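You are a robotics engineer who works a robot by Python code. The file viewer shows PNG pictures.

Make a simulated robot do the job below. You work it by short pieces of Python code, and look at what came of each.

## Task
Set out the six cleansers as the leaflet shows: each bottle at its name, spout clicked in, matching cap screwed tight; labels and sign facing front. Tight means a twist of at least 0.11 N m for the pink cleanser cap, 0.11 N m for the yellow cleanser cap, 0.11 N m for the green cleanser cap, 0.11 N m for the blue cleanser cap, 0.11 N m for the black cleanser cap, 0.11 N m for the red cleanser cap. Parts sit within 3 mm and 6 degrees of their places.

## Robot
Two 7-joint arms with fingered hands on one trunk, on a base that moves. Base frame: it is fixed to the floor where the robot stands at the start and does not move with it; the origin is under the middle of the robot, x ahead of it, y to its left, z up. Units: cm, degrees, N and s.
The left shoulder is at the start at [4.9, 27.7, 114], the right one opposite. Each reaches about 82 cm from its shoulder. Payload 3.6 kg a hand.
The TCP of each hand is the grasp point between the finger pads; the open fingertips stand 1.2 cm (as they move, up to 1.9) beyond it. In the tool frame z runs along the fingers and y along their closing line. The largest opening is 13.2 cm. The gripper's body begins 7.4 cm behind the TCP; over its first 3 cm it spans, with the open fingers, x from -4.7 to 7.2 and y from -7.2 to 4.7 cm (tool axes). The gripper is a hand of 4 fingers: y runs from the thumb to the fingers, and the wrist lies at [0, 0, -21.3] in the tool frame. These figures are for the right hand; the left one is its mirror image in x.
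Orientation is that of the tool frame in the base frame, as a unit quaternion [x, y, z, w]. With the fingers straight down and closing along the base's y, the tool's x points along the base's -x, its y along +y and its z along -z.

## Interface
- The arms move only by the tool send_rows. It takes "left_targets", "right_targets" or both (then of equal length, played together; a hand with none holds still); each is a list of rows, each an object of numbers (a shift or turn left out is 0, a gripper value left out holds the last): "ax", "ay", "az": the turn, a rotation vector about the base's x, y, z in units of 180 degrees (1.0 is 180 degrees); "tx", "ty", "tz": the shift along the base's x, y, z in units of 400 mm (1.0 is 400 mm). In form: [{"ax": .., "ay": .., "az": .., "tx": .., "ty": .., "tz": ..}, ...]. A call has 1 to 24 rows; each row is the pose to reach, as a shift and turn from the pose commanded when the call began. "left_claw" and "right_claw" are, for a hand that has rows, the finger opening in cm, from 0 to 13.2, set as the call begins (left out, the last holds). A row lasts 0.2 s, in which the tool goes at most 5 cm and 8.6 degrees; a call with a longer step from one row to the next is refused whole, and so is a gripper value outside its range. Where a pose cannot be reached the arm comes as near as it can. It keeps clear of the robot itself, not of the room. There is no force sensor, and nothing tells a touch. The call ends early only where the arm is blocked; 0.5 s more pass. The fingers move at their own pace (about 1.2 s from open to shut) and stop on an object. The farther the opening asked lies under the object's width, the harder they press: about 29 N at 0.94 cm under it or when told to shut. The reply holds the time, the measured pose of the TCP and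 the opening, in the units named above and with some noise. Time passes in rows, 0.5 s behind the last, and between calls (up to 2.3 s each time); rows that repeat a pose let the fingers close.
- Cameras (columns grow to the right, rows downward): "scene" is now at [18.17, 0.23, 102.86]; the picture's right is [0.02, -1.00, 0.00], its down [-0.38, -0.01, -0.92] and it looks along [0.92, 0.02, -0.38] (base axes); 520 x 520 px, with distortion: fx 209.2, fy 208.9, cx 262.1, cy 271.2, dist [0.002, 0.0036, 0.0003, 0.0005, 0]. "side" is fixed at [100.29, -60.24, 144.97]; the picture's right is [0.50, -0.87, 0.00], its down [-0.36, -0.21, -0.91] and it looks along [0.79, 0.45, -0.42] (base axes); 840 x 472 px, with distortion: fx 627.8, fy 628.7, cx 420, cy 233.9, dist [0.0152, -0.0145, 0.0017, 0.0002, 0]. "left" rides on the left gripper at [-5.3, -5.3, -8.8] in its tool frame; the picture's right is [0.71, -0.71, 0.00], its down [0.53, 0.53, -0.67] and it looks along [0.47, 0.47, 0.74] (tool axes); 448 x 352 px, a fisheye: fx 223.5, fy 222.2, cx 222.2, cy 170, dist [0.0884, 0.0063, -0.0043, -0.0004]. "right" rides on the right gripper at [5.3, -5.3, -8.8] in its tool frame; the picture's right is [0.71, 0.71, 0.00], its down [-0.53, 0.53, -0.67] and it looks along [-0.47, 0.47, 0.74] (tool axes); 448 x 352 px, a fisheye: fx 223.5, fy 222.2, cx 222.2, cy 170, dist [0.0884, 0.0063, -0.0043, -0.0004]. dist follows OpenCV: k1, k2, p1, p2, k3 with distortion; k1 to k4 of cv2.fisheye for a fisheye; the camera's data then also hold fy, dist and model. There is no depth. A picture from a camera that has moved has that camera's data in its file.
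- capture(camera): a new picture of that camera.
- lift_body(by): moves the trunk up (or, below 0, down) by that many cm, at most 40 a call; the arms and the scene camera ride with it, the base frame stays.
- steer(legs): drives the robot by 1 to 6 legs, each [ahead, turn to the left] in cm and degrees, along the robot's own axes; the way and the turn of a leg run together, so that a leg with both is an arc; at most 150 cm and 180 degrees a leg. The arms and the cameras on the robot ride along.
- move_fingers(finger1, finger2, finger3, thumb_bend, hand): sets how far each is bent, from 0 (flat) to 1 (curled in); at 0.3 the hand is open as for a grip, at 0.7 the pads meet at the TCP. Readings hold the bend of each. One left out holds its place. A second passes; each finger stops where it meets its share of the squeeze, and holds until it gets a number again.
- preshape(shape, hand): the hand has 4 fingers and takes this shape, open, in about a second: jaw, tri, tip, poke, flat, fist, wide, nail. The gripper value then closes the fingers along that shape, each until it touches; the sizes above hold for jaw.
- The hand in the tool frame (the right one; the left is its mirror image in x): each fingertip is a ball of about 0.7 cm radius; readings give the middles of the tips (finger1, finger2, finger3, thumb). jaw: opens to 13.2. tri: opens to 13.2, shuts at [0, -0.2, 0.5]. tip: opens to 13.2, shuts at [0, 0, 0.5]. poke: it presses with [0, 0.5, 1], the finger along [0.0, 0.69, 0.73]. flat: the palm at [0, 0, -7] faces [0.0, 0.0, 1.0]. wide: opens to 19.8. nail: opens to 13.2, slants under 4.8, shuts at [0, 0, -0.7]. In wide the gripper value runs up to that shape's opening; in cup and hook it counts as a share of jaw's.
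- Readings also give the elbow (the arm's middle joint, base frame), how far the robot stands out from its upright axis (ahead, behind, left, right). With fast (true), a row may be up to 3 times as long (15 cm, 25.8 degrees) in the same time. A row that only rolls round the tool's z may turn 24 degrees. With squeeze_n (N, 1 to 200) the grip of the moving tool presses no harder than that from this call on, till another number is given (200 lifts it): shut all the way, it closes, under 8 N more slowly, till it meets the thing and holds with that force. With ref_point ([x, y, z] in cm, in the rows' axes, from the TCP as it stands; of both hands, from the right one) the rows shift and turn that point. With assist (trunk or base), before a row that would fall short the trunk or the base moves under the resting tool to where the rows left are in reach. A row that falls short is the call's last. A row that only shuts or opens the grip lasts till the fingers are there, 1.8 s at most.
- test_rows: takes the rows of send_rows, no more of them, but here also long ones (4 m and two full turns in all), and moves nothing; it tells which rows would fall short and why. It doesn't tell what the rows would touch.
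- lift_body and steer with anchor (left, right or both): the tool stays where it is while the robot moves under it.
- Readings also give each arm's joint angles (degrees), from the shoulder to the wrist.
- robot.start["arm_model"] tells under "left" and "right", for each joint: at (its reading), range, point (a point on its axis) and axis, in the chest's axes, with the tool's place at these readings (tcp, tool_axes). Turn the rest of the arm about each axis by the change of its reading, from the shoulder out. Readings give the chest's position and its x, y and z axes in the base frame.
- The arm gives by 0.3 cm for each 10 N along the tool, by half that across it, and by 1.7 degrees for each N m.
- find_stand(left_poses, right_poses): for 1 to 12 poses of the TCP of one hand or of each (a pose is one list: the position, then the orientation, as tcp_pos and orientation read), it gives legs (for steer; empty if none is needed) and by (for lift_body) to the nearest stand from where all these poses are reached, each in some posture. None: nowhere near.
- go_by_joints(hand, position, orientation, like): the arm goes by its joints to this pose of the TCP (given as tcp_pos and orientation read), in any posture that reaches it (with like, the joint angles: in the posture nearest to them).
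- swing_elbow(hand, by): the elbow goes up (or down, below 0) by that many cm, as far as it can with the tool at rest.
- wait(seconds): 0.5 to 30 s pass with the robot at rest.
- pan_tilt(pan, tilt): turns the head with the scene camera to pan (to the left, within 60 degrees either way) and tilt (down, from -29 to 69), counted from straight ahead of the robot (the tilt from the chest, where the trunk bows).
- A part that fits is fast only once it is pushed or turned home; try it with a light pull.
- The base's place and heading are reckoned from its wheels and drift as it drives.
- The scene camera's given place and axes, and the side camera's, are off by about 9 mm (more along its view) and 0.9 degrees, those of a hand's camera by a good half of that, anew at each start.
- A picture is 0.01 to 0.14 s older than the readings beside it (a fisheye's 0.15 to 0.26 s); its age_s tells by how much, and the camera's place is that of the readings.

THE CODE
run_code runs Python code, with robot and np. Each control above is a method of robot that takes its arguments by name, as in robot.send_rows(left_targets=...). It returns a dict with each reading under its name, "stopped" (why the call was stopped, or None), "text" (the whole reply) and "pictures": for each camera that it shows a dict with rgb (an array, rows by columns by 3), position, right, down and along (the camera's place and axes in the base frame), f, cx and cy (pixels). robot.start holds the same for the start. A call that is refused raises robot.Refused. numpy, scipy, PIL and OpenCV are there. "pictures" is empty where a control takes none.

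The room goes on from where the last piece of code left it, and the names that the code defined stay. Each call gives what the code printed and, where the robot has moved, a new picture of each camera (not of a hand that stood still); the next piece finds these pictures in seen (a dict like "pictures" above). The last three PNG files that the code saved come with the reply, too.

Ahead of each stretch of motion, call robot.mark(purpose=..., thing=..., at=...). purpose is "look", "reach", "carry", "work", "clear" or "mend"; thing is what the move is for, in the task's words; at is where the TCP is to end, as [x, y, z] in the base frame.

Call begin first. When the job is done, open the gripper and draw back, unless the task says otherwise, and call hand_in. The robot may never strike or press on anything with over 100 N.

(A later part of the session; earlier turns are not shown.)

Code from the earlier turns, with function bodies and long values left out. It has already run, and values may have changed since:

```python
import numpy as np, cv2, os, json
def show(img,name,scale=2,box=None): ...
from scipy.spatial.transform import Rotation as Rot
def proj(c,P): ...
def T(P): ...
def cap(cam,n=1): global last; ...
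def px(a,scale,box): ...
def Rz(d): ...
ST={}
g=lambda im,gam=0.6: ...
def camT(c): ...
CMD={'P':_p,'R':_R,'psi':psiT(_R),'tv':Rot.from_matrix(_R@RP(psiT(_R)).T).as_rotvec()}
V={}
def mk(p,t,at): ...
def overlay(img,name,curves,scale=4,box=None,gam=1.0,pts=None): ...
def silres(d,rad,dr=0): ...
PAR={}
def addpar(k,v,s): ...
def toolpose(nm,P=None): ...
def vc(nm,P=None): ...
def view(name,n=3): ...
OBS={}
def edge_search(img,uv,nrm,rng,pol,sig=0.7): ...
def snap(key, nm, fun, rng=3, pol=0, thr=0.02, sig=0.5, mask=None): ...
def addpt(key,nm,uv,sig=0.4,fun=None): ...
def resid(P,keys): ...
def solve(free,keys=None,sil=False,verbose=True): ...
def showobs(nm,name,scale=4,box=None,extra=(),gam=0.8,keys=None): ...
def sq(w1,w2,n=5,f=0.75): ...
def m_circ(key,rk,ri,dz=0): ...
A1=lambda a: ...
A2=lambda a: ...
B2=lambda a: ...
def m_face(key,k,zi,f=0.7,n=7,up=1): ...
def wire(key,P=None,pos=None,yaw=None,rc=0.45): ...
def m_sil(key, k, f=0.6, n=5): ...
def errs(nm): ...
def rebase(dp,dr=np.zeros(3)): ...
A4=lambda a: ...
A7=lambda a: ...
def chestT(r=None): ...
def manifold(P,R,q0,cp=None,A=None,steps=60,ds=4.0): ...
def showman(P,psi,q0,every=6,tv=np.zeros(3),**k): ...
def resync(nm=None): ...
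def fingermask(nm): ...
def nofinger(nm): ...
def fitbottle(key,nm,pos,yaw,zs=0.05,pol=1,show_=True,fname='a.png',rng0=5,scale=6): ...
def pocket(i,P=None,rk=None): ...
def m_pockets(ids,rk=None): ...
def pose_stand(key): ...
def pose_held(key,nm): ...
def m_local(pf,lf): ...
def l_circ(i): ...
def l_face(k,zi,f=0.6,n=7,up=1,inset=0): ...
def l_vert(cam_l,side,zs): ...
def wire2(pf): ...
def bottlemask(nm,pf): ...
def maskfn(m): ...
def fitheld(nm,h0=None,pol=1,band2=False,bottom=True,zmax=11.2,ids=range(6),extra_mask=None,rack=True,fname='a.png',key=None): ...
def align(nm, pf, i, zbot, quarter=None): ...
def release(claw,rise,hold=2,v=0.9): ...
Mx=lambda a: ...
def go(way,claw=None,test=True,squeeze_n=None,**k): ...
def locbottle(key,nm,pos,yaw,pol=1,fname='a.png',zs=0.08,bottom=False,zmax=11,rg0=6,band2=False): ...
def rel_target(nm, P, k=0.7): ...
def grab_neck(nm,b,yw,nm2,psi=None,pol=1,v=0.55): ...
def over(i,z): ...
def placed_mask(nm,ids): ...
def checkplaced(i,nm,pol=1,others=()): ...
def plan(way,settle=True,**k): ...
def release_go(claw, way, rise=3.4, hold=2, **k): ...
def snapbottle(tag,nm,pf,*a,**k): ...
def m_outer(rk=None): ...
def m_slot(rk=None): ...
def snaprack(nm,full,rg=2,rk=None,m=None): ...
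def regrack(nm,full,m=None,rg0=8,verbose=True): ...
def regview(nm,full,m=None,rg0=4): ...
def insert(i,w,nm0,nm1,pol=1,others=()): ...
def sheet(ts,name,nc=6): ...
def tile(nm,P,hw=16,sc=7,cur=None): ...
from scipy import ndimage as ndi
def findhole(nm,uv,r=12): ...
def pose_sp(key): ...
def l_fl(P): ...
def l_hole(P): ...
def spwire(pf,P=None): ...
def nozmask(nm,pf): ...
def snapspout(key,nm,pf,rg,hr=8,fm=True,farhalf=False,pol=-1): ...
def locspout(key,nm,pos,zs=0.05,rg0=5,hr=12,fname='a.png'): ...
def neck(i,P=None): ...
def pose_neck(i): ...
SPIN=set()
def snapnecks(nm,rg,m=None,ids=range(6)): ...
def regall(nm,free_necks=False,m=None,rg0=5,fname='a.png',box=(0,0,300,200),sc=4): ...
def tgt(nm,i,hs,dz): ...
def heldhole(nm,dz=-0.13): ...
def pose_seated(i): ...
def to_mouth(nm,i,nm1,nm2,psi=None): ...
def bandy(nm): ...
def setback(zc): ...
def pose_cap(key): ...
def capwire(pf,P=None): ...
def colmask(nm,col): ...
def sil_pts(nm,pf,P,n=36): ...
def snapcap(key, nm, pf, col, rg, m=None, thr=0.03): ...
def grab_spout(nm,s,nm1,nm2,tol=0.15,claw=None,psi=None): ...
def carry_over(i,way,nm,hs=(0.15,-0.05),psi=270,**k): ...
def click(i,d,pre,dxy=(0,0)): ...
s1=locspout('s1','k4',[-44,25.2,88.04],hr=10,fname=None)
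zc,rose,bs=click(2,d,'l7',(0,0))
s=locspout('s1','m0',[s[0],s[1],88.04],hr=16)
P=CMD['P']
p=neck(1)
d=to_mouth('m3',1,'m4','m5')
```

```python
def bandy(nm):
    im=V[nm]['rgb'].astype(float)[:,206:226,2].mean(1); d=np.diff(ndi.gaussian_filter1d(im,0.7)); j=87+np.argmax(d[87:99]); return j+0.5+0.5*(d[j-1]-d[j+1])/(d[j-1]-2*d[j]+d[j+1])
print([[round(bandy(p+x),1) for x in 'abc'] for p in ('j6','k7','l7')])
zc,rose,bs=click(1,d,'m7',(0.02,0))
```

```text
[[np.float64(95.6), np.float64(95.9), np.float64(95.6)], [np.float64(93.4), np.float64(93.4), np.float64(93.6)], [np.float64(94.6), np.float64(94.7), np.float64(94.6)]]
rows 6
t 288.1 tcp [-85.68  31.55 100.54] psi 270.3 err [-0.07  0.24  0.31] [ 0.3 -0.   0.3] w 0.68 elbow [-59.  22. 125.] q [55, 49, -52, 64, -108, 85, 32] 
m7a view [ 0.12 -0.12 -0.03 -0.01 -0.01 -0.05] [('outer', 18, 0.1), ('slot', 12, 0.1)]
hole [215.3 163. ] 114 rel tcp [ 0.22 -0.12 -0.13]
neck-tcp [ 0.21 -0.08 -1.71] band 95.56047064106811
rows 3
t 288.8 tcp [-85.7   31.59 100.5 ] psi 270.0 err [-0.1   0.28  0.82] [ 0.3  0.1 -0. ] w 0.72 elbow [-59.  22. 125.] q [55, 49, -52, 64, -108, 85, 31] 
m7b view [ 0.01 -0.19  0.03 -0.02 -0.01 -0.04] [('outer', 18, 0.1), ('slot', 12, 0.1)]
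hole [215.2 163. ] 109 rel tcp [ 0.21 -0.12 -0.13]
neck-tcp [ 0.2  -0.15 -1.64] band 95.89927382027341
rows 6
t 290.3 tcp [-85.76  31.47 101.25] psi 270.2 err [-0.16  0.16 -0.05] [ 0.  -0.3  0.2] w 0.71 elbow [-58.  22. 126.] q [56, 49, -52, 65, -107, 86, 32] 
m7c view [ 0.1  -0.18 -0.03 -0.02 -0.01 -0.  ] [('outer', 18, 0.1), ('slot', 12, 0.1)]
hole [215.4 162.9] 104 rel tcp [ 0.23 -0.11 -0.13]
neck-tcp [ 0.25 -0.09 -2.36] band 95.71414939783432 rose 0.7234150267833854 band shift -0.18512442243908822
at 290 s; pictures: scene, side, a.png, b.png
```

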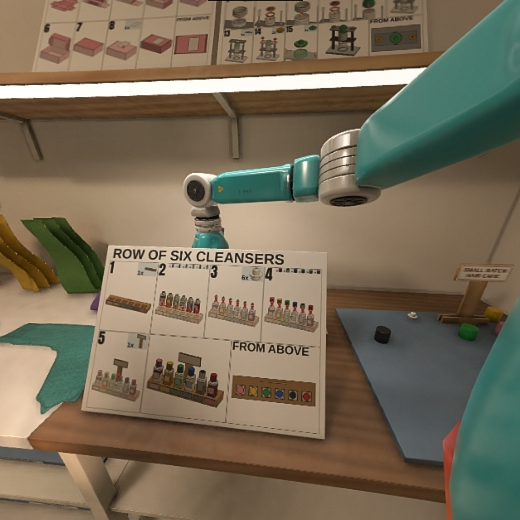

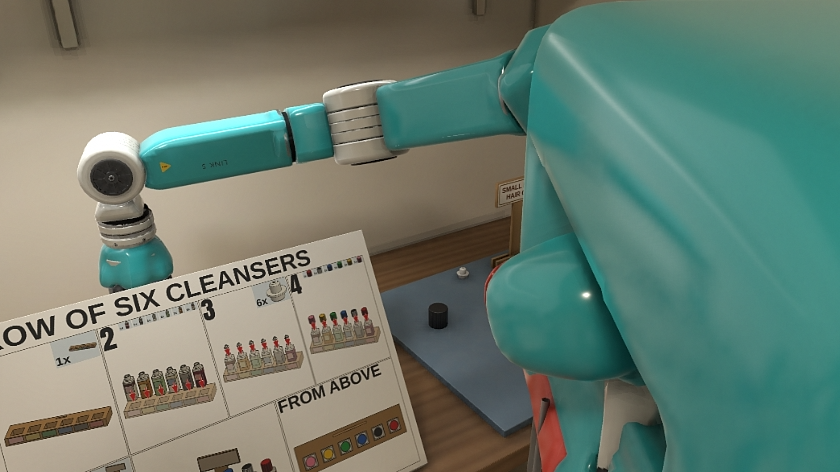

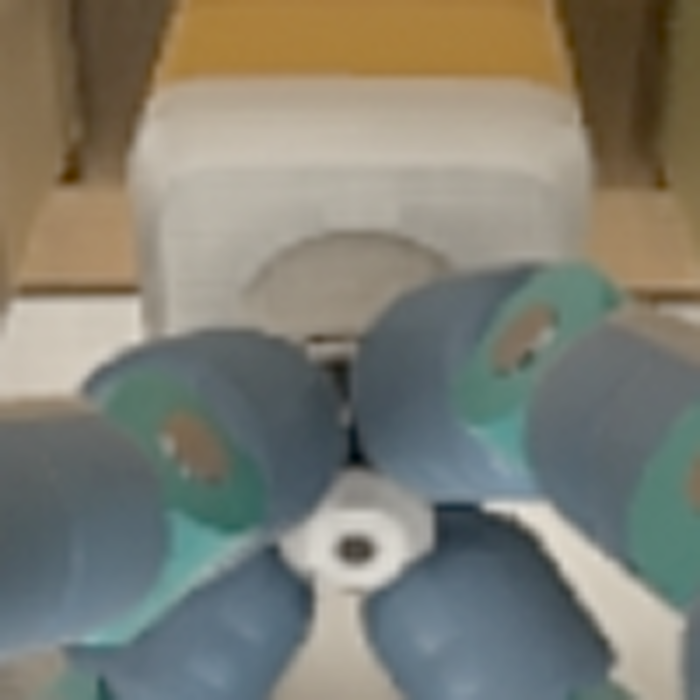

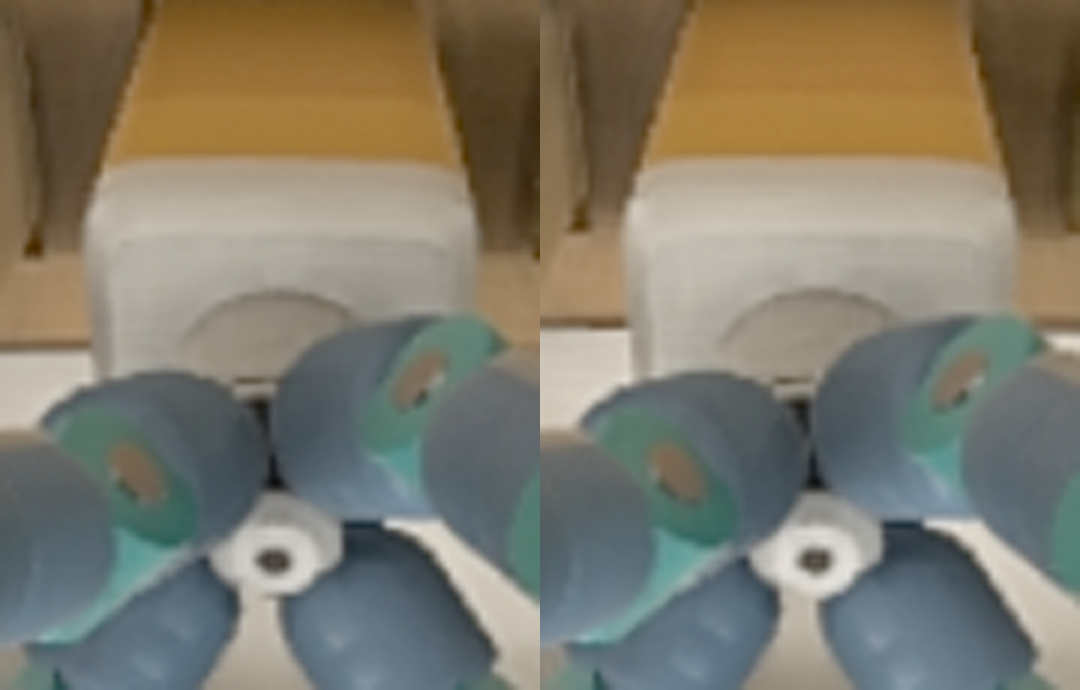

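```python
for nm,f in (('h0','a.png'),('h2','b.png')): overlay(V[nm],f,[],6,(338,120,448,330),0.6)
L=[]
for nm in V:
    c=vc(nm); P=np.array([-15.5,42,102.]); d=P-c['position']; uv=proj(c,P)
    if 0<uv[0]<447 and 0<uv[1]<351 and d@c['along']>-5 and fingermask(nm)[int(uv[1]),int(uv[0])]==0: L.append((round(np.linalg.norm(d),1),nm,uv.round().tolist()))
print(sorted(L))
sc=camT(cap('scene',8)); SCL=sc; show(g(sc['rgb'],0.8),'c.png',10,(425,250,520,345))
```

```text
[(np.float64(31.8), 'h0', [412.0, 251.0])]
at 290 s; pictures: a.png, b.png, c.png
```

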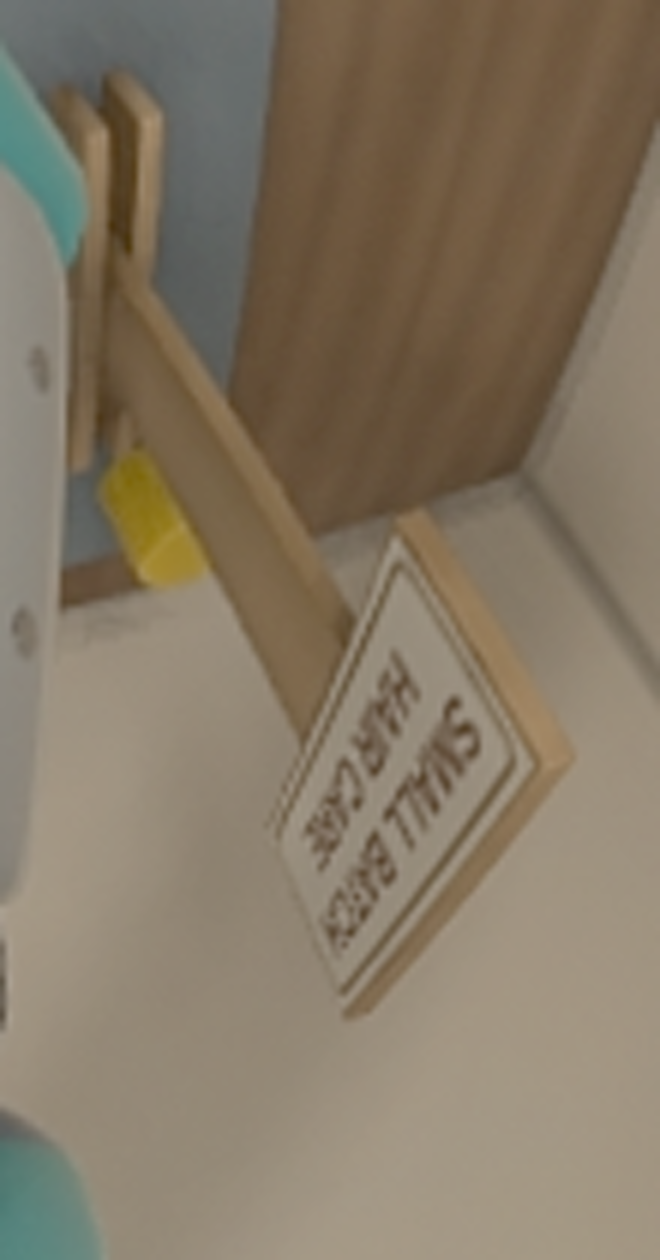

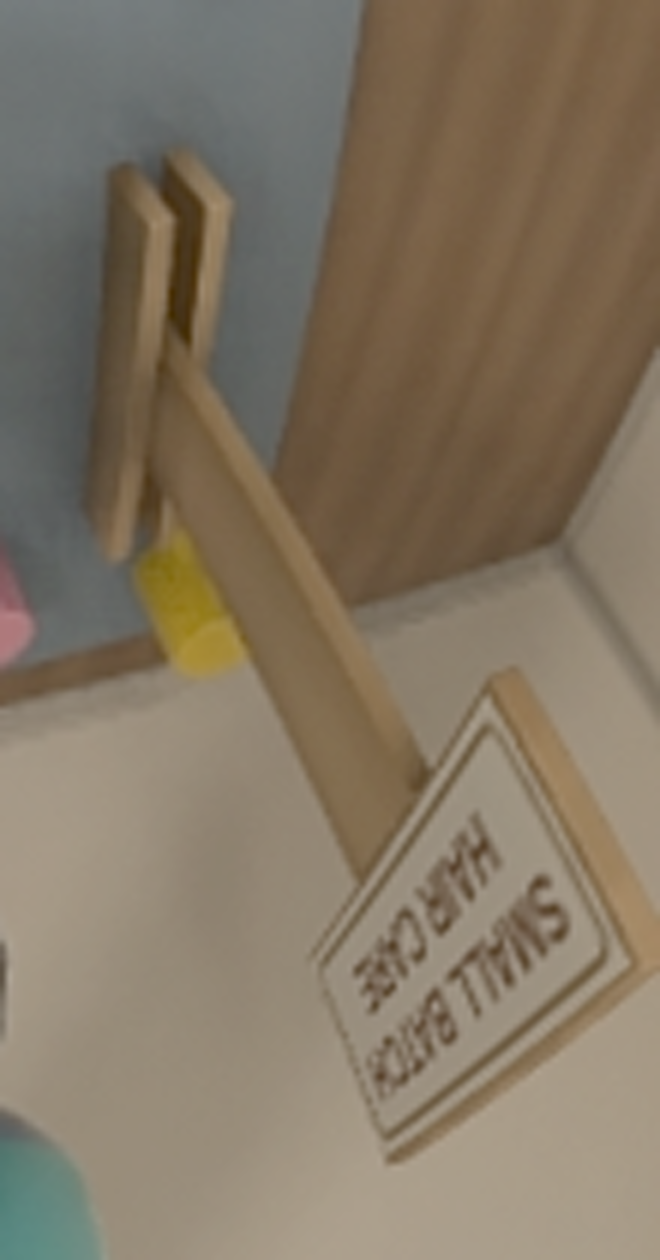

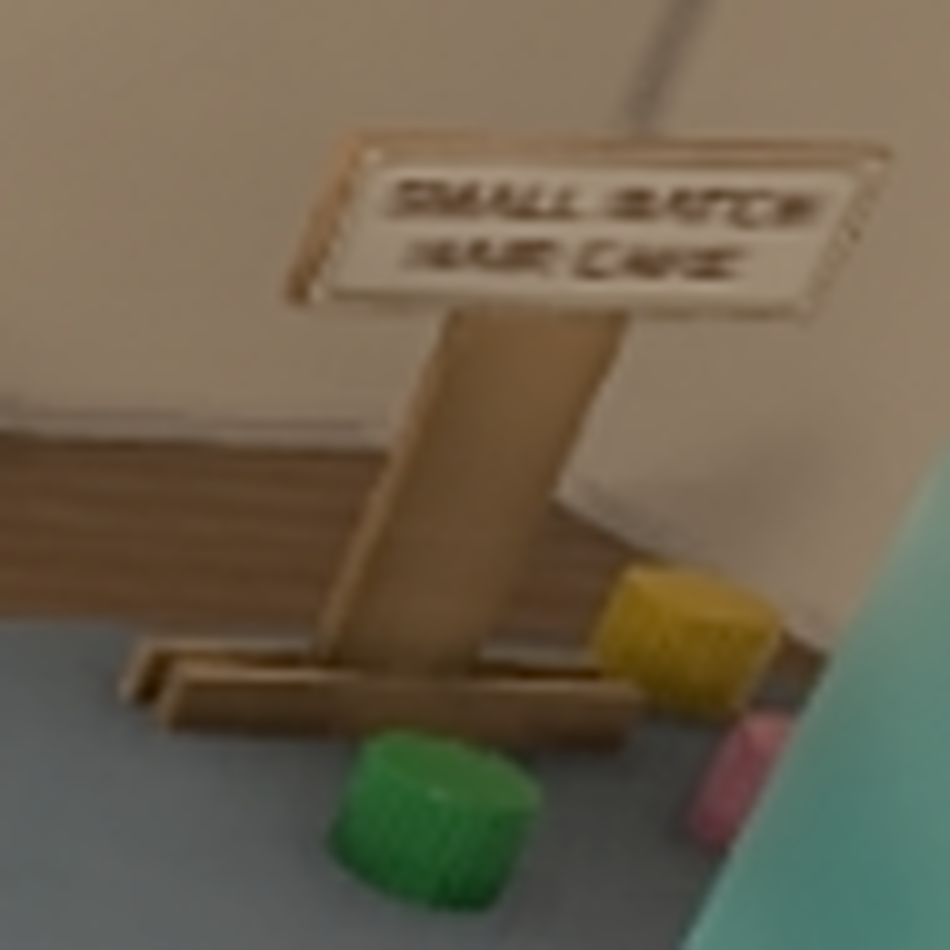

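```python
addpar('sg',[-16.5,41,-8,0],[3,3,10,1.5])           # foot centre u,n, yaw, lean
addpar('sgd',[10,17.5,4.5,0.6,4.0,12,1.6,1.0],[2,2,1,.1,.15,2,.5,.3])  # board width, total height, board height, thickness, post width, holder length, height, half depth
ZM=87.12
def pose_sign(P): s=P['sg']; return np.r_[s[:2],ZM],Rz(s[2])@Rot.from_rotvec([np.radians(s[3]),0,0]).as_matrix()
def sgpt(P,k,pf=None):
    d=P['sgd']; p,R=(pf or pose_sign)(P); sx={'L':-1,'R':1}[k[2]]; sy={'f':-1,'b':1}[k[1]]
    if k[0]=='B': return p+R@[sx*d[0]/2,sy*d[3]/2,d[1]-(d[2] if k[3]=='d' else 0)]
    if k[0]=='P': return p+R@[sx*d[4]/2,sy*d[3]/2,{'u':d[1]-d[2],'d':0,'h':d[6]}[k[3]]]
    return p+Rz(P['sg'][2])@[sx*d[5]/2,sy*d[7],d[6] if k[3]=='u' else 0]
pts={'h0':{'BfLd':(393,520),'BbLd':(423,508),'BfLu':(543,768),'BbLu':(577,757),'BfRu':(345,1018),'BfRd':(266,832),'HfLu':(85,128),'HbLu':(163,112),'HbLd':(128,68),'HfRu':(70,470),'PfRu':(303,750),'PfLu':(338,662)},
 'h2':{'BfLd':(487,678),'BbLd':(515,665),'BfLu':(640,968),'BfRu':(385,1160),'BfRd':(308,958),'HfLd':(110,172),'HfLu':(150,222),'HfRu':(106,560),'HfRd':(85,512),'HbLd':(192,148),'HbLu':(233,205),'PfLu':(410,790),'PfRu':(360,885)}}
for nm in pts:
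    kk=list(pts[nm]); OBS[(nm,'sign')]=(nm,lambda P,kk=kk:np.array([sgpt(P,k) for k in kk]),px([pts[nm][k] for k in kk],6,(338,120)),None,0.8)
solve(['sg','sgd'],[('h0','sign'),('h2','sign')])
def sgwire(P=None,pf=None):
    P=P or PAR; f=lambda *k:np.array([sgpt(P,a,pf) for a in k])
    return [f('BfLd','BfLu','BfRu','BfRd','BfLd'),f('BfLu','BbLu','BbRu','BfRu'),f('BfLd','BbLd','BbLu'),f('PfLu','PfLd','PfRd','PfRu')]+([f('HfLd','HfLu','HfRu','HfRd','HfLd'),f('HfLu','HbLu','HbRu','HfRu')] if pf is None else [])
print([(k,sgpt(PAR,k).round(1)) for k in ('BfLu','BfRu','BfLd','HfLd','HfRu','HbRu')])
overlay(V['h2'],'a.png',[proj(vc('h2'),x) for x in sgwire()],5,(338,120,448,330),0.6)
addpar('cyellow',[-7.4,43,90.25],[2,2,.03])
for nm in ('h2','h0'):
    for rg in (10,4,2): snapcap('yellow',nm,pose_cap('cyellow'),'yellow',rg); solve(['cyellow'],[(nm,'yellow.s')],verbose=False)
    print(PAR['cyellow'])
overlay(SCL,'b.png',[proj(SCL,x+[0.6,-0.2,0]) for x in sgwire()]+[(proj(SCL,q+[0.6,-0.2,0]),k) for key in ('cyellow','cgreenk0') for q,k in capwire(pose_cap(key))],10,(425,250,520,345),0.8);
```

```text
sg [-17.046, 39.944, 1.619, -0.038] +- [0.1, 0.06, 0.36, 0.22]
  sgd [12.202, 17.652, 4.721, 0.588, 3.955, 11.954, 1.718, 0.949] +- [0.17, 0.04, 0.05, 0.05, 0.13, 0.15, 0.09, 0.04]
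  rms {'h0/sign': (24, 0.53), 'h2/sign': (26, 0.47)}
[('BfLu', array([-23.1,  39.5, 104.8])), ('BfRu', array([-10.9,  39.8, 104.8])), ('BfLd', array([-23.1,  39.5, 100.1])), ('HfLd', array([-23. ,  38.8,  87.1])), ('HfRu', array([-11. ,  39.2,  88.8])), ('HbRu', array([-11.1,  41.1,  88.8]))]
[-7.31 42.65 90.25]
[-6.9  41.86 90.25]
at 290 s; pictures: a.png, b.png
```

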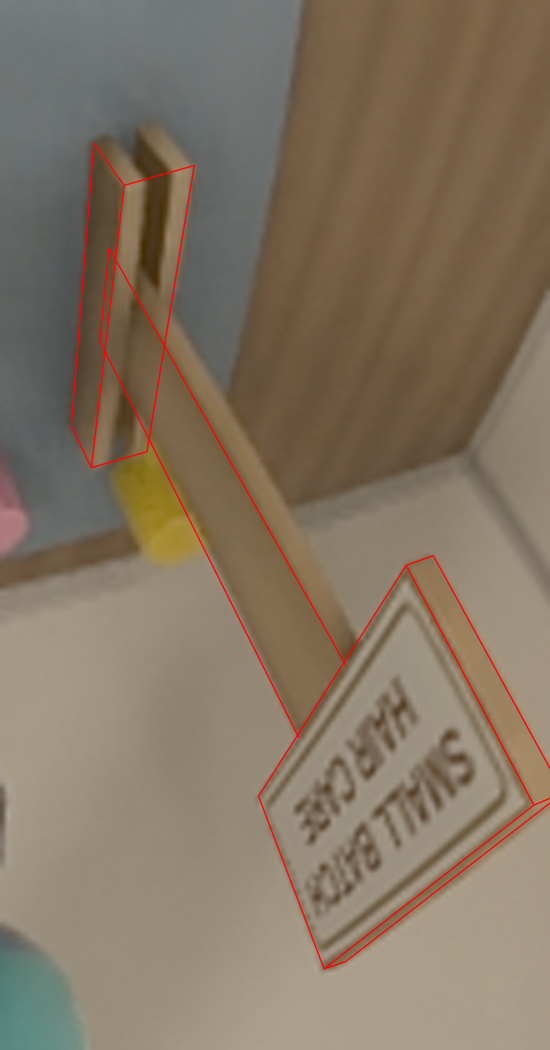

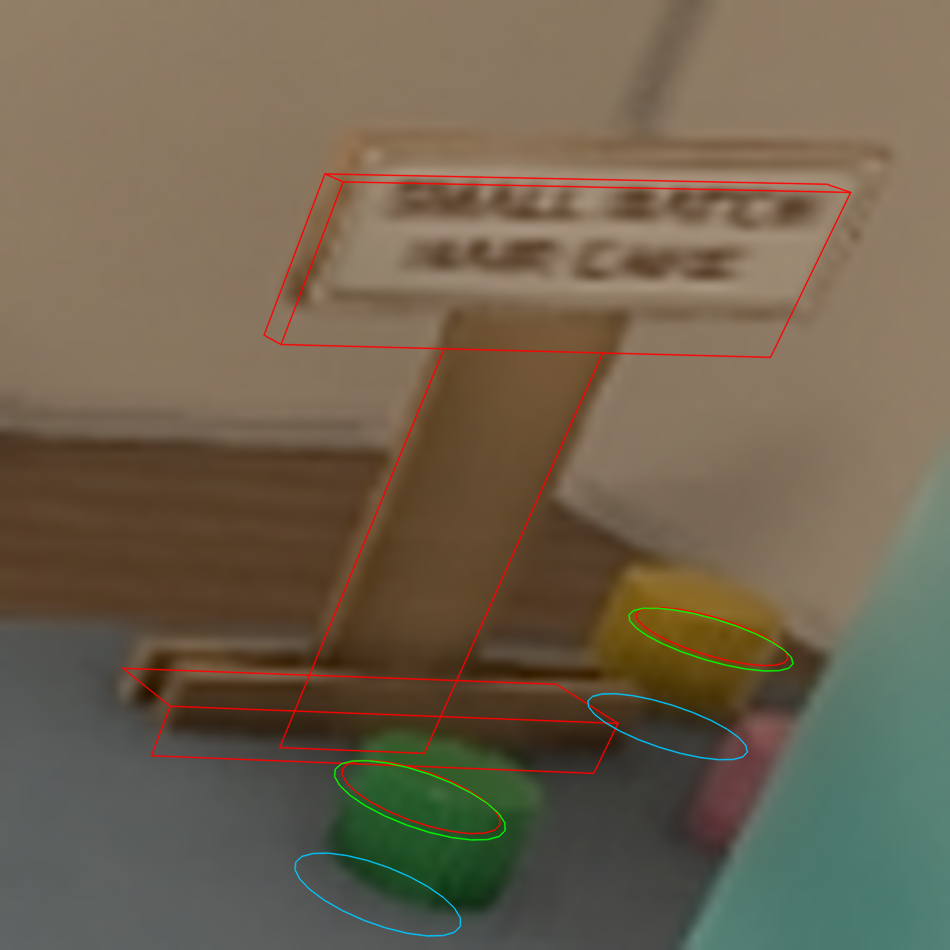

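```python
s3=locspout('s3','l2',[-29.6,40.1,88.04],hr=16,fname=None)
setback(zc); SPIN.add(1)
s=s3; mk('reach','spout',(s[0],s[1],89.3))
release_go(3.4,[(-74,31.4,103.4,270),(-56,33,103,270),(-41,37.5,96,270),(s[0]-2.5,s[1]-0.3,93,270),(s[0]-0.1,s[1],92.2,270)],v=3.3,rise=2.8)
view('n0'); s=locspout('s3','n0',[s[0],s[1],88.04],hr=16)
show(g(V['n0']['rgb'],0.7),'b.png',5,(248,0,448,240))
```

```text
s3 [-29.53  40.22  88.03] [('s3.h', 2, 1.8), ('s3.f', 11, 0.2)]
rows 2
t 291.0 tcp [-85.64  31.62 100.42] psi 270.2 err [-0.04  0.31 -0.16] [ 0.  -0.3  0.2] w 0.71 elbow [-58.  22. 125.] q [56, 49, -52, 64, -108, 86, 32] 
rows 25
t 297.7 tcp [-29.61  40.25  92.22] psi 270.2 err [0.02 0.03 0.02] [ 0.  -0.3  0.2] w 3.35 elbow [-30.  19. 133.] q [-10, 92, -46, 62, -52, 45, -39] 
s3 [-29.62  40.13  88.05] [('s3.h', 2, 0.0), ('s3.f', 9, 0.2)]
at 298 s; pictures: scene, right, side, a.png, b.png
```

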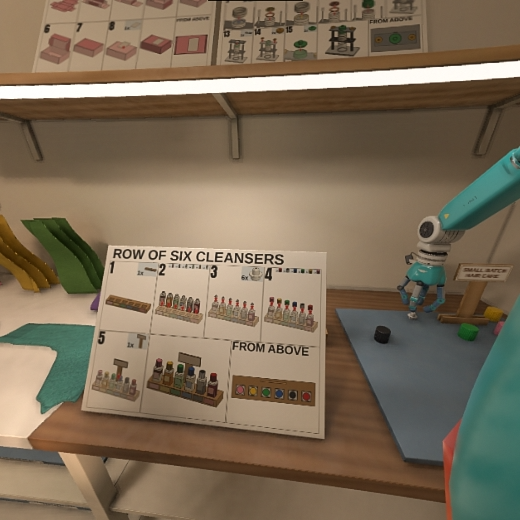

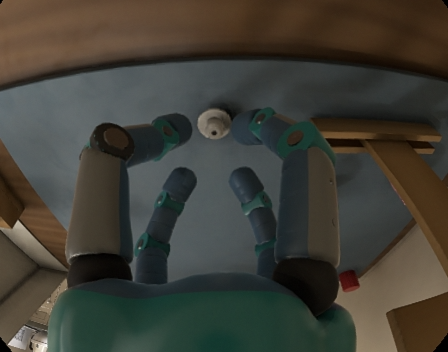

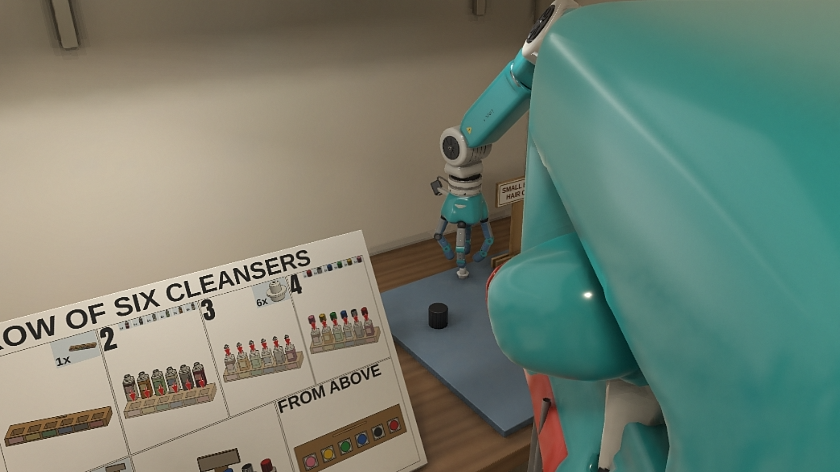

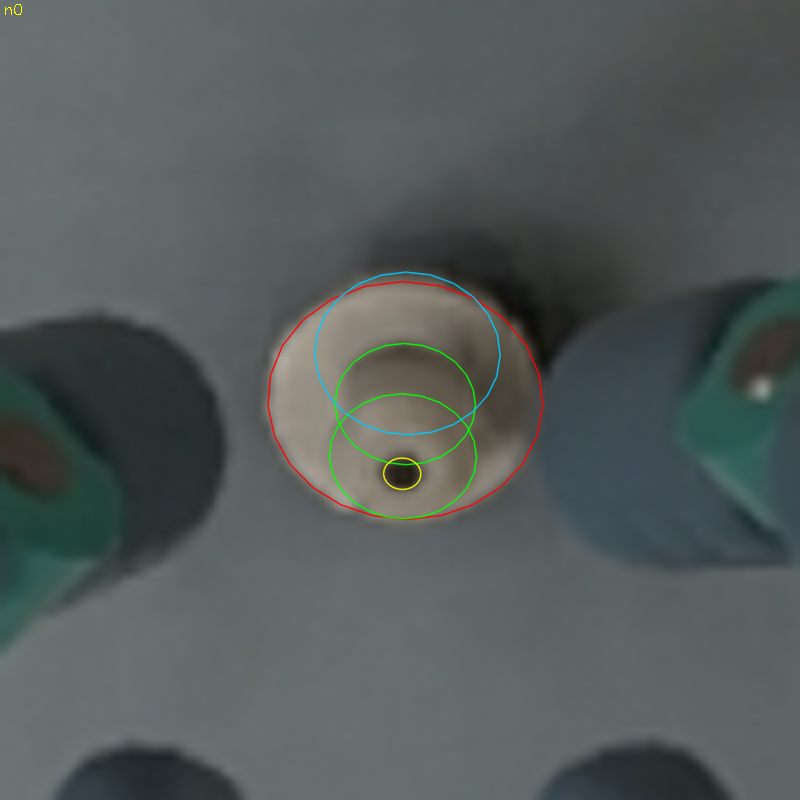

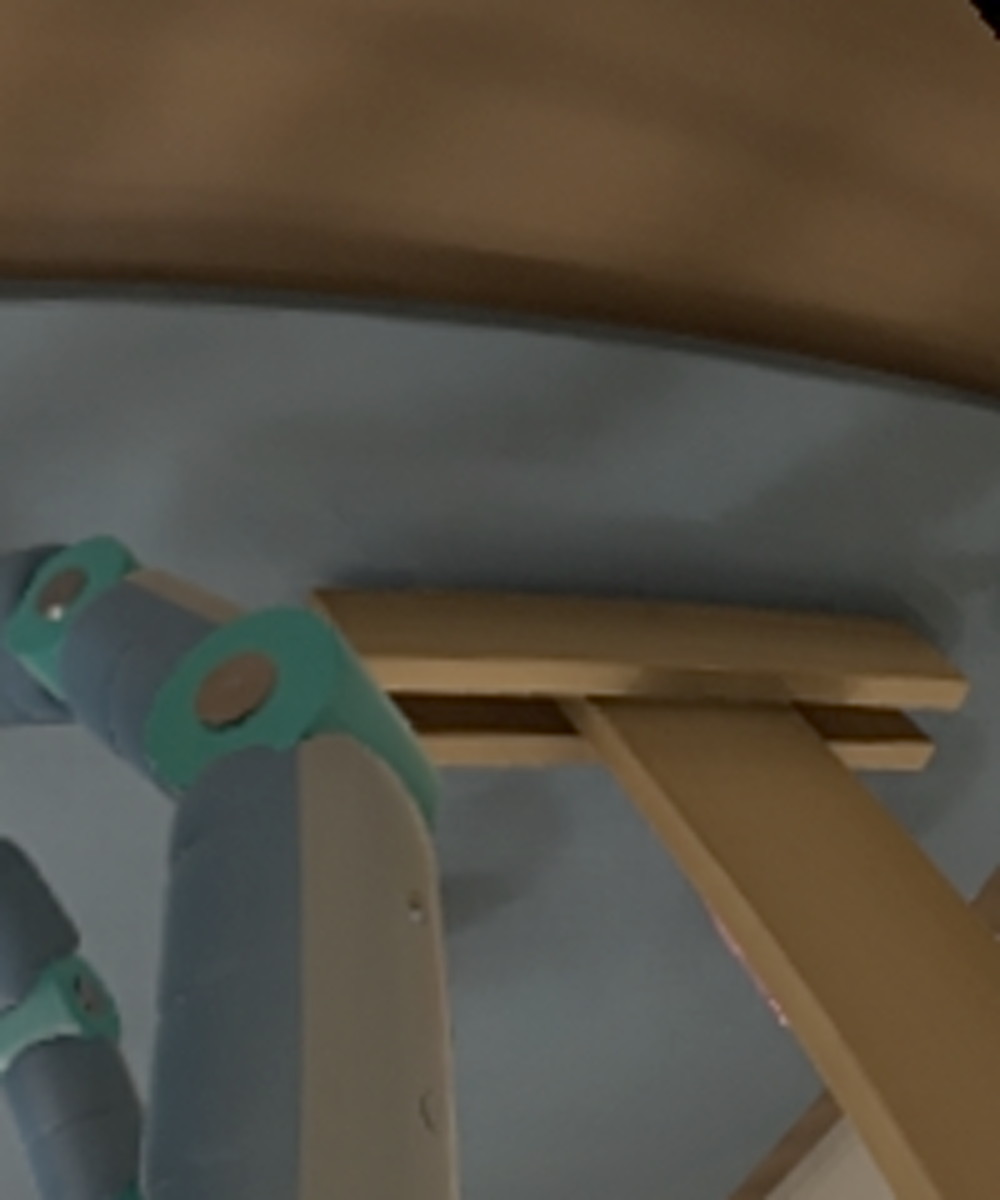

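```python
SD0=camT(cap('side',6)); SD0['tool']=toolpose('n0'); SD0['w']=ST['right_width']; SD0['q']=ST['right_joint angles']
grab_spout('n0',[s[0],s[1],88.04],'n1','n2')
show(g(SD0['rgb'],0.8),'c.png',6,(415,100,535,295))
```

```text
rows 7
t 299.2 tcp [-29.56  40.44  89.33] psi 270.2 err [ 0.02  0.24 -0.04] [ 0.  -0.3  0.2] w 3.35 elbow [-30.  19. 130.] q [-7, 87, -48, 56, -55, 45, -40] 
stmp [-29.73  40.2   88.04] [('stmp.h', 2, 0.2), ('stmp.f', 6, 0.2)]
spout-tcp [-0.07  0.07 -0.02]
t 300.7 tcp [-29.57  40.41  89.53] psi 270.2 err [0.01 0.21 0.16] [ 0.1 -0.3  0.2] w 0.62 elbow [-30.  18. 130.] q [-7, 87, -47, 56, -55, 45, -40] 
[[1.2, -0.04, 0.45], [-0.08, 1.33, 0.6], [-1.18, -0.06, 0.55], [-0.03, -1.01, 0.6]]
hole [213.5 159.8] 48 rel tcp [ 0.13  0.11 -0.13]
at 301 s; pictures: scene, right, side, b.png, a.png, c.png
```

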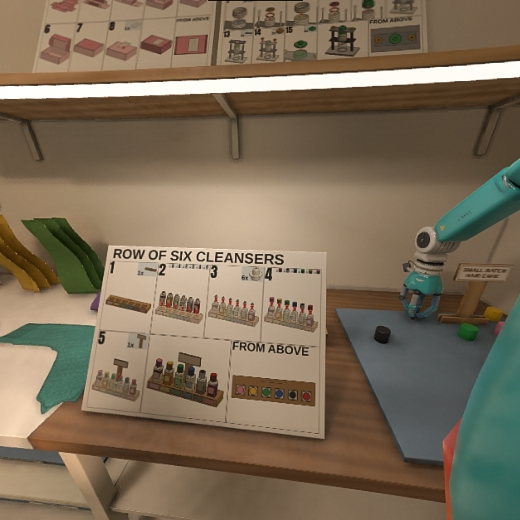

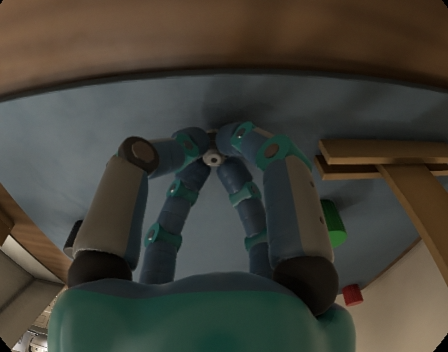

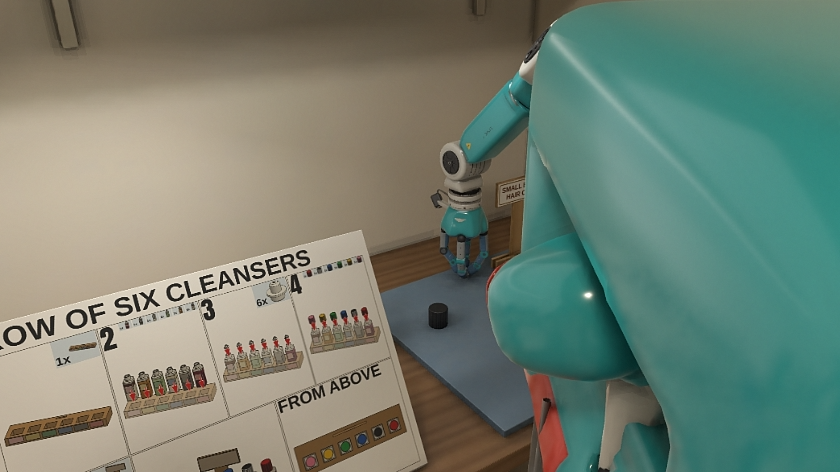

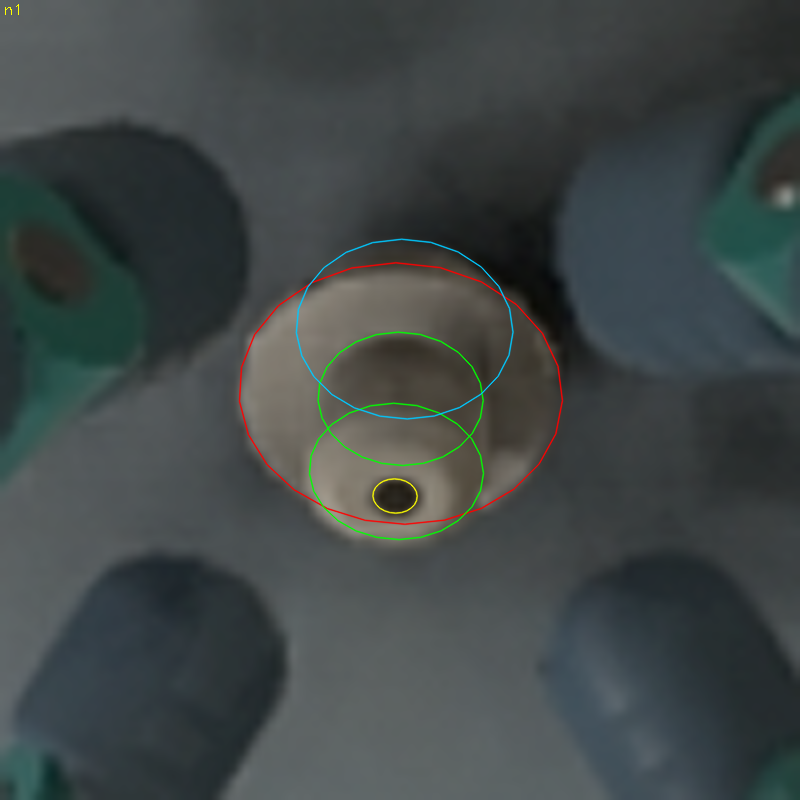

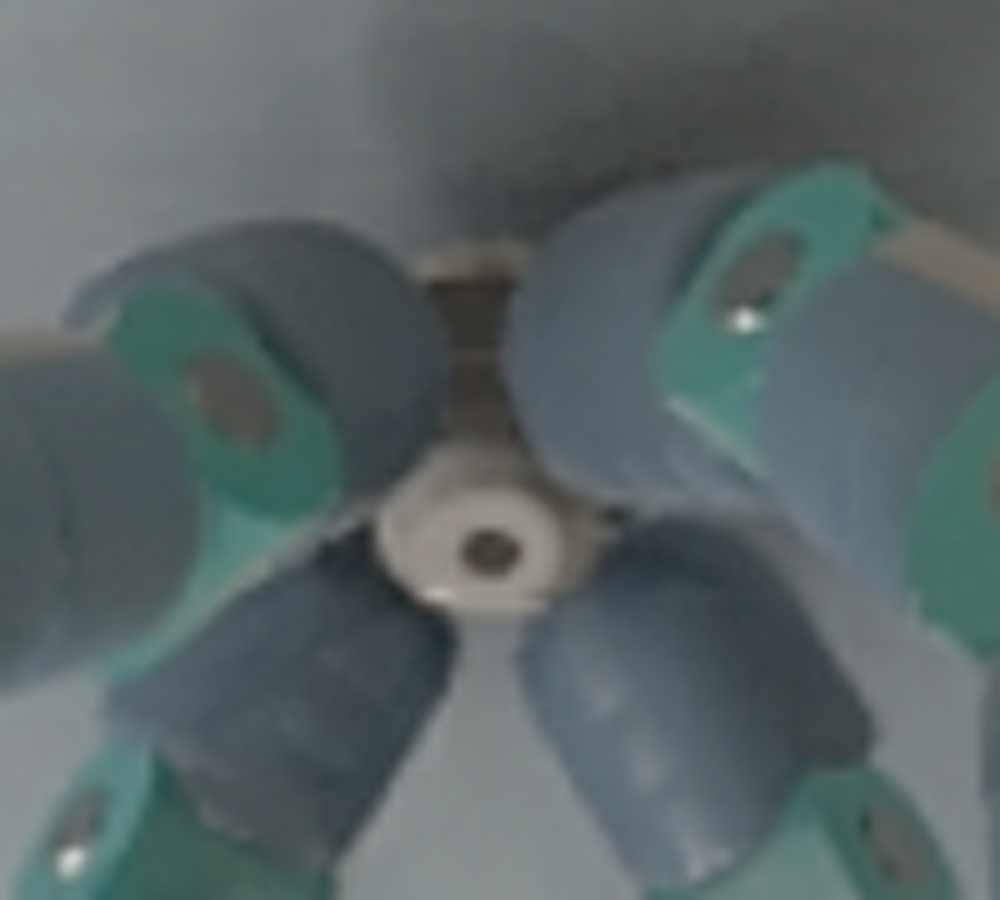

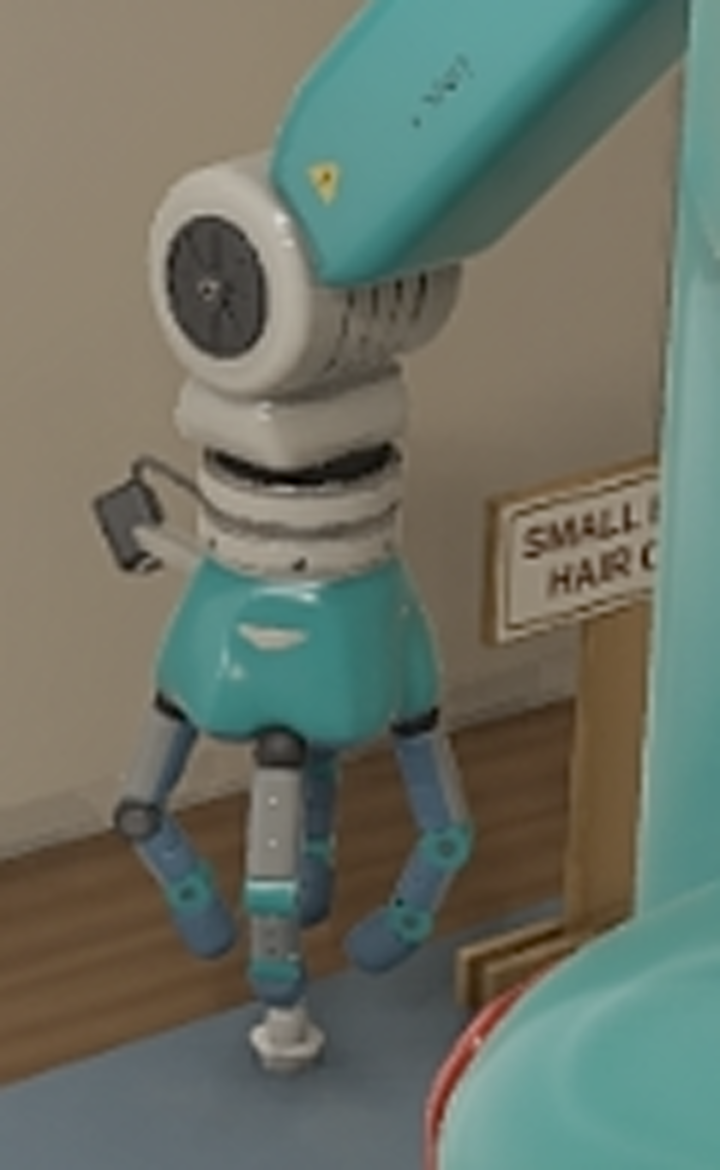

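```python
P=CMD['P']; p=neck(0); mk('carry','spout',(p[0],p[1],100.3))
carry_over(0,[(P[0]-0.1,P[1],P[2]+1.8,270),(P[0]-2.5,P[1]-0.5,94,270),(-46,35.5,101.5,270),(-59,32.2,104.4,270),(-80,31.3,104.2,270)],'n3',hs=(0.2,0.0),v=3.6,vs=0.6)
d=to_mouth('n3',0,'n4','n5')
```

```text
rows 25
t 306.7 tcp [-91.85  31.43 103.  ] psi 270.2 err [ 0.01  0.25 -0.2 ] [ 0.  -0.3  0.2] w 0.53 elbow [-65.  19. 127.] q [65, 38, -51, 46, -110, 88, 26] 
n3 view [ 0.21 -0.1   0.02 -0.04  0.01 -0.04] [('outer', 20, 0.2), ('slot', 12, 0.1), ('n0', 18, 0.4)]
[[-0.05, -0.03, 0.01], [0.0, 0.0, 0.0], [0.0, 0.0, 0.0], [0.0, 0.0, 0.0], [0.0, 0.0, 0.0], [0.0, 0.0, 0.0]]
neck-tcp [ 0.03  0.15 -4.24]
hole [214.3 161.4] 106 rel tcp [ 0.17 -0.   -0.13]
rows 6
t 308.4 tcp [-91.99  31.55 101.38] psi 270.2 err [0.   0.22 0.  ] [ 0.  -0.3  0.2] w 0.56 elbow [-66.  19. 126.] q [64, 36, -52, 42, -111, 85, 24] 
n4 view [-0.04 -0.32  0.06 -0.03  0.02 -0.06] [('outer', 19, 0.1), ('slot', 12, 0.1), ('n0', 5, 0.2)]
hole [213.6 161.6] 103 rel tcp [ 0.13 -0.02 -0.13]
neck-plug [ 0.24 -0.02 -2.58]
rows 3
t 309.5 tcp [-91.95  31.48 101.02] psi 270.2 err [-0.2   0.16 -0.03] [ 0.  -0.3  0.2] w 0.52 elbow [-66.  19. 126.] q [64, 36, -52, 42, -111, 85, 24] 
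n5 view [ 0.13 -0.11  0.13 -0.   -0.05 -0.07] [('outer', 19, 0.1), ('slot', 12, 0.1)]
hole [213.7 161.7] 112 rel tcp [ 0.13 -0.02 -0.13]
neck-plug [ 0.02 -0.03 -2.24]
at 310 s; pictures: scene, right, side, b.png, a.png
```

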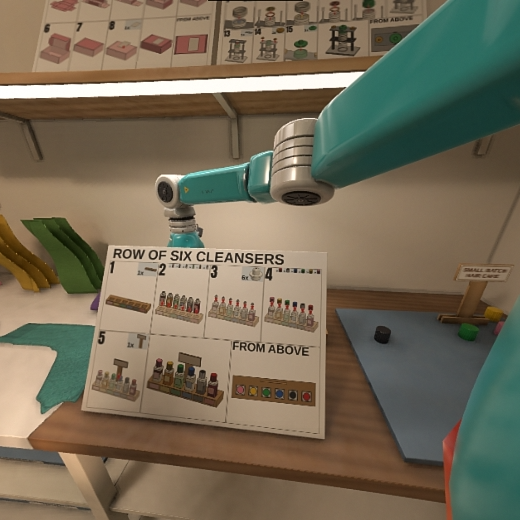

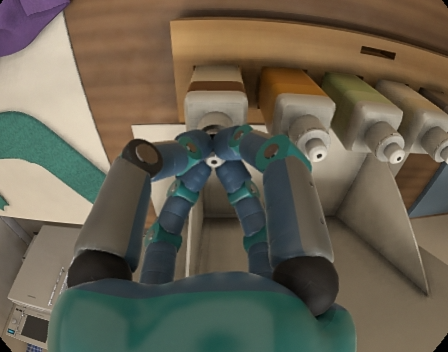

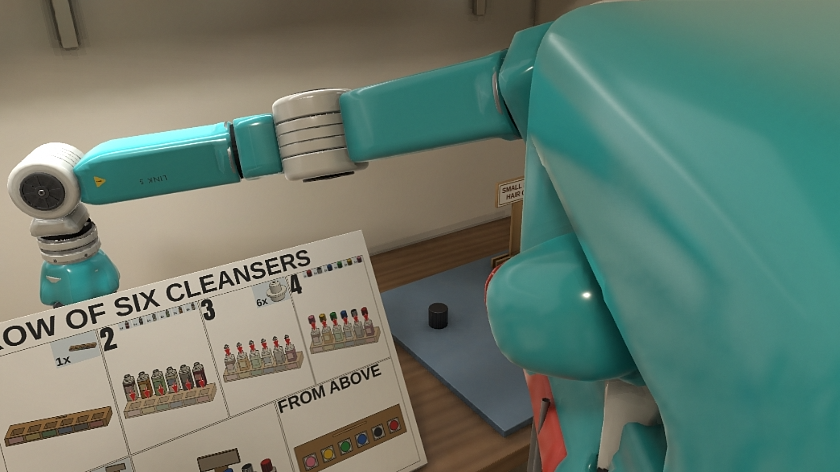

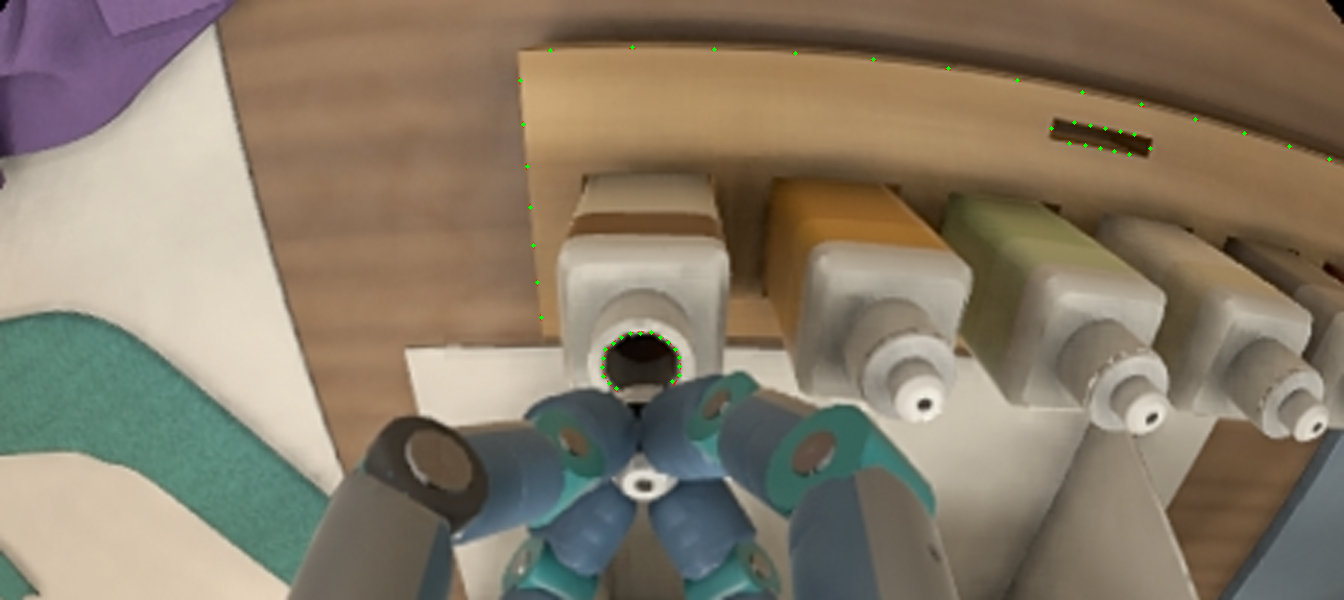

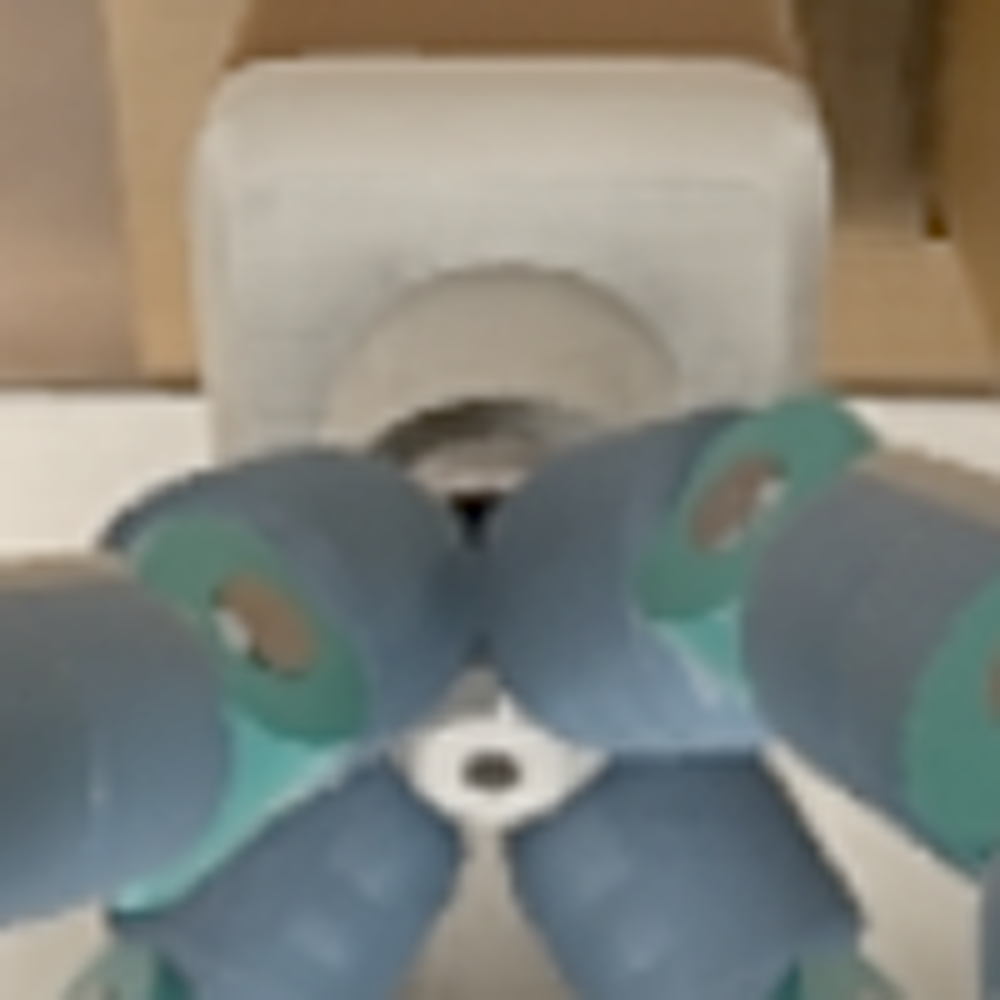

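```python
print(ST['right_fingertips'])
zc,rose,bs=click(0,d,'n7',(0.02,-0.04))
```

```text
[[1.0, -0.05, 0.37], [0.02, 1.25, 0.57], [-1.07, 0.06, 0.54], [-0.09, -0.9, 0.55]]
rows 6
t 311.2 tcp [-91.93  31.42 100.53] psi 270.1 err [-0.2   0.14  0.4 ] [0.1 0.1 0.1] w 0.61 elbow [-66.  19. 126.] q [64, 36, -52, 42, -111, 84, 24] 
n7a view [-0.01 -0.13 -0.03 -0.06 -0.05 -0.09] [('outer', 18, 0.1), ('slot', 12, 0.1), ('n0', 1, 0.8)]
hole [214.2 161.1] 116 rel tcp [ 0.16  0.02 -0.13]
neck-tcp [ 0.14  0.   -1.7 ] band 93.62874073279748
rows 3
t 312.3 tcp [-91.82  31.38 100.41] psi 270.1 err [-0.09  0.1   0.83] [0.1 0.2 0.1] w 0.7 elbow [-66.  19. 126.] q [64, 35, -52, 41, -111, 84, 24] 
n7b view [-0.03 -0.15 -0.01 -0.05 -0.04 -0.08] [('outer', 18, 0.1), ('slot', 12, 0.1), ('n0', 1, 0.3)]
hole [214.4 161. ] 107 rel tcp [ 0.17  0.03 -0.13]
neck-tcp [ 0.18 -0.01 -1.67] band 93.63168174481812
rows 6
t 314.0 tcp [-91.81  31.49 101.13] psi 270.2 err [-0.08  0.21 -0.08] [ 0.1 -0.3  0.2] w 0.58 elbow [-66.  19. 126.] q [64, 36, -52, 43, -111, 85, 25] 
n7c view [ 0.08 -0.19 -0.01 -0.02 -0.01 -0.04] [('outer', 19, 0.1), ('slot', 12, 0.1)]
hole [213.9 160.9] 114 rel tcp [ 0.15  0.04 -0.13]
neck-tcp [ 0.11  0.1  -2.31] band 93.41311459971611 rose 0.6360215397593834 band shift -0.21856714510201414
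at 314 s; pictures: scene, side, a.png, b.png
```

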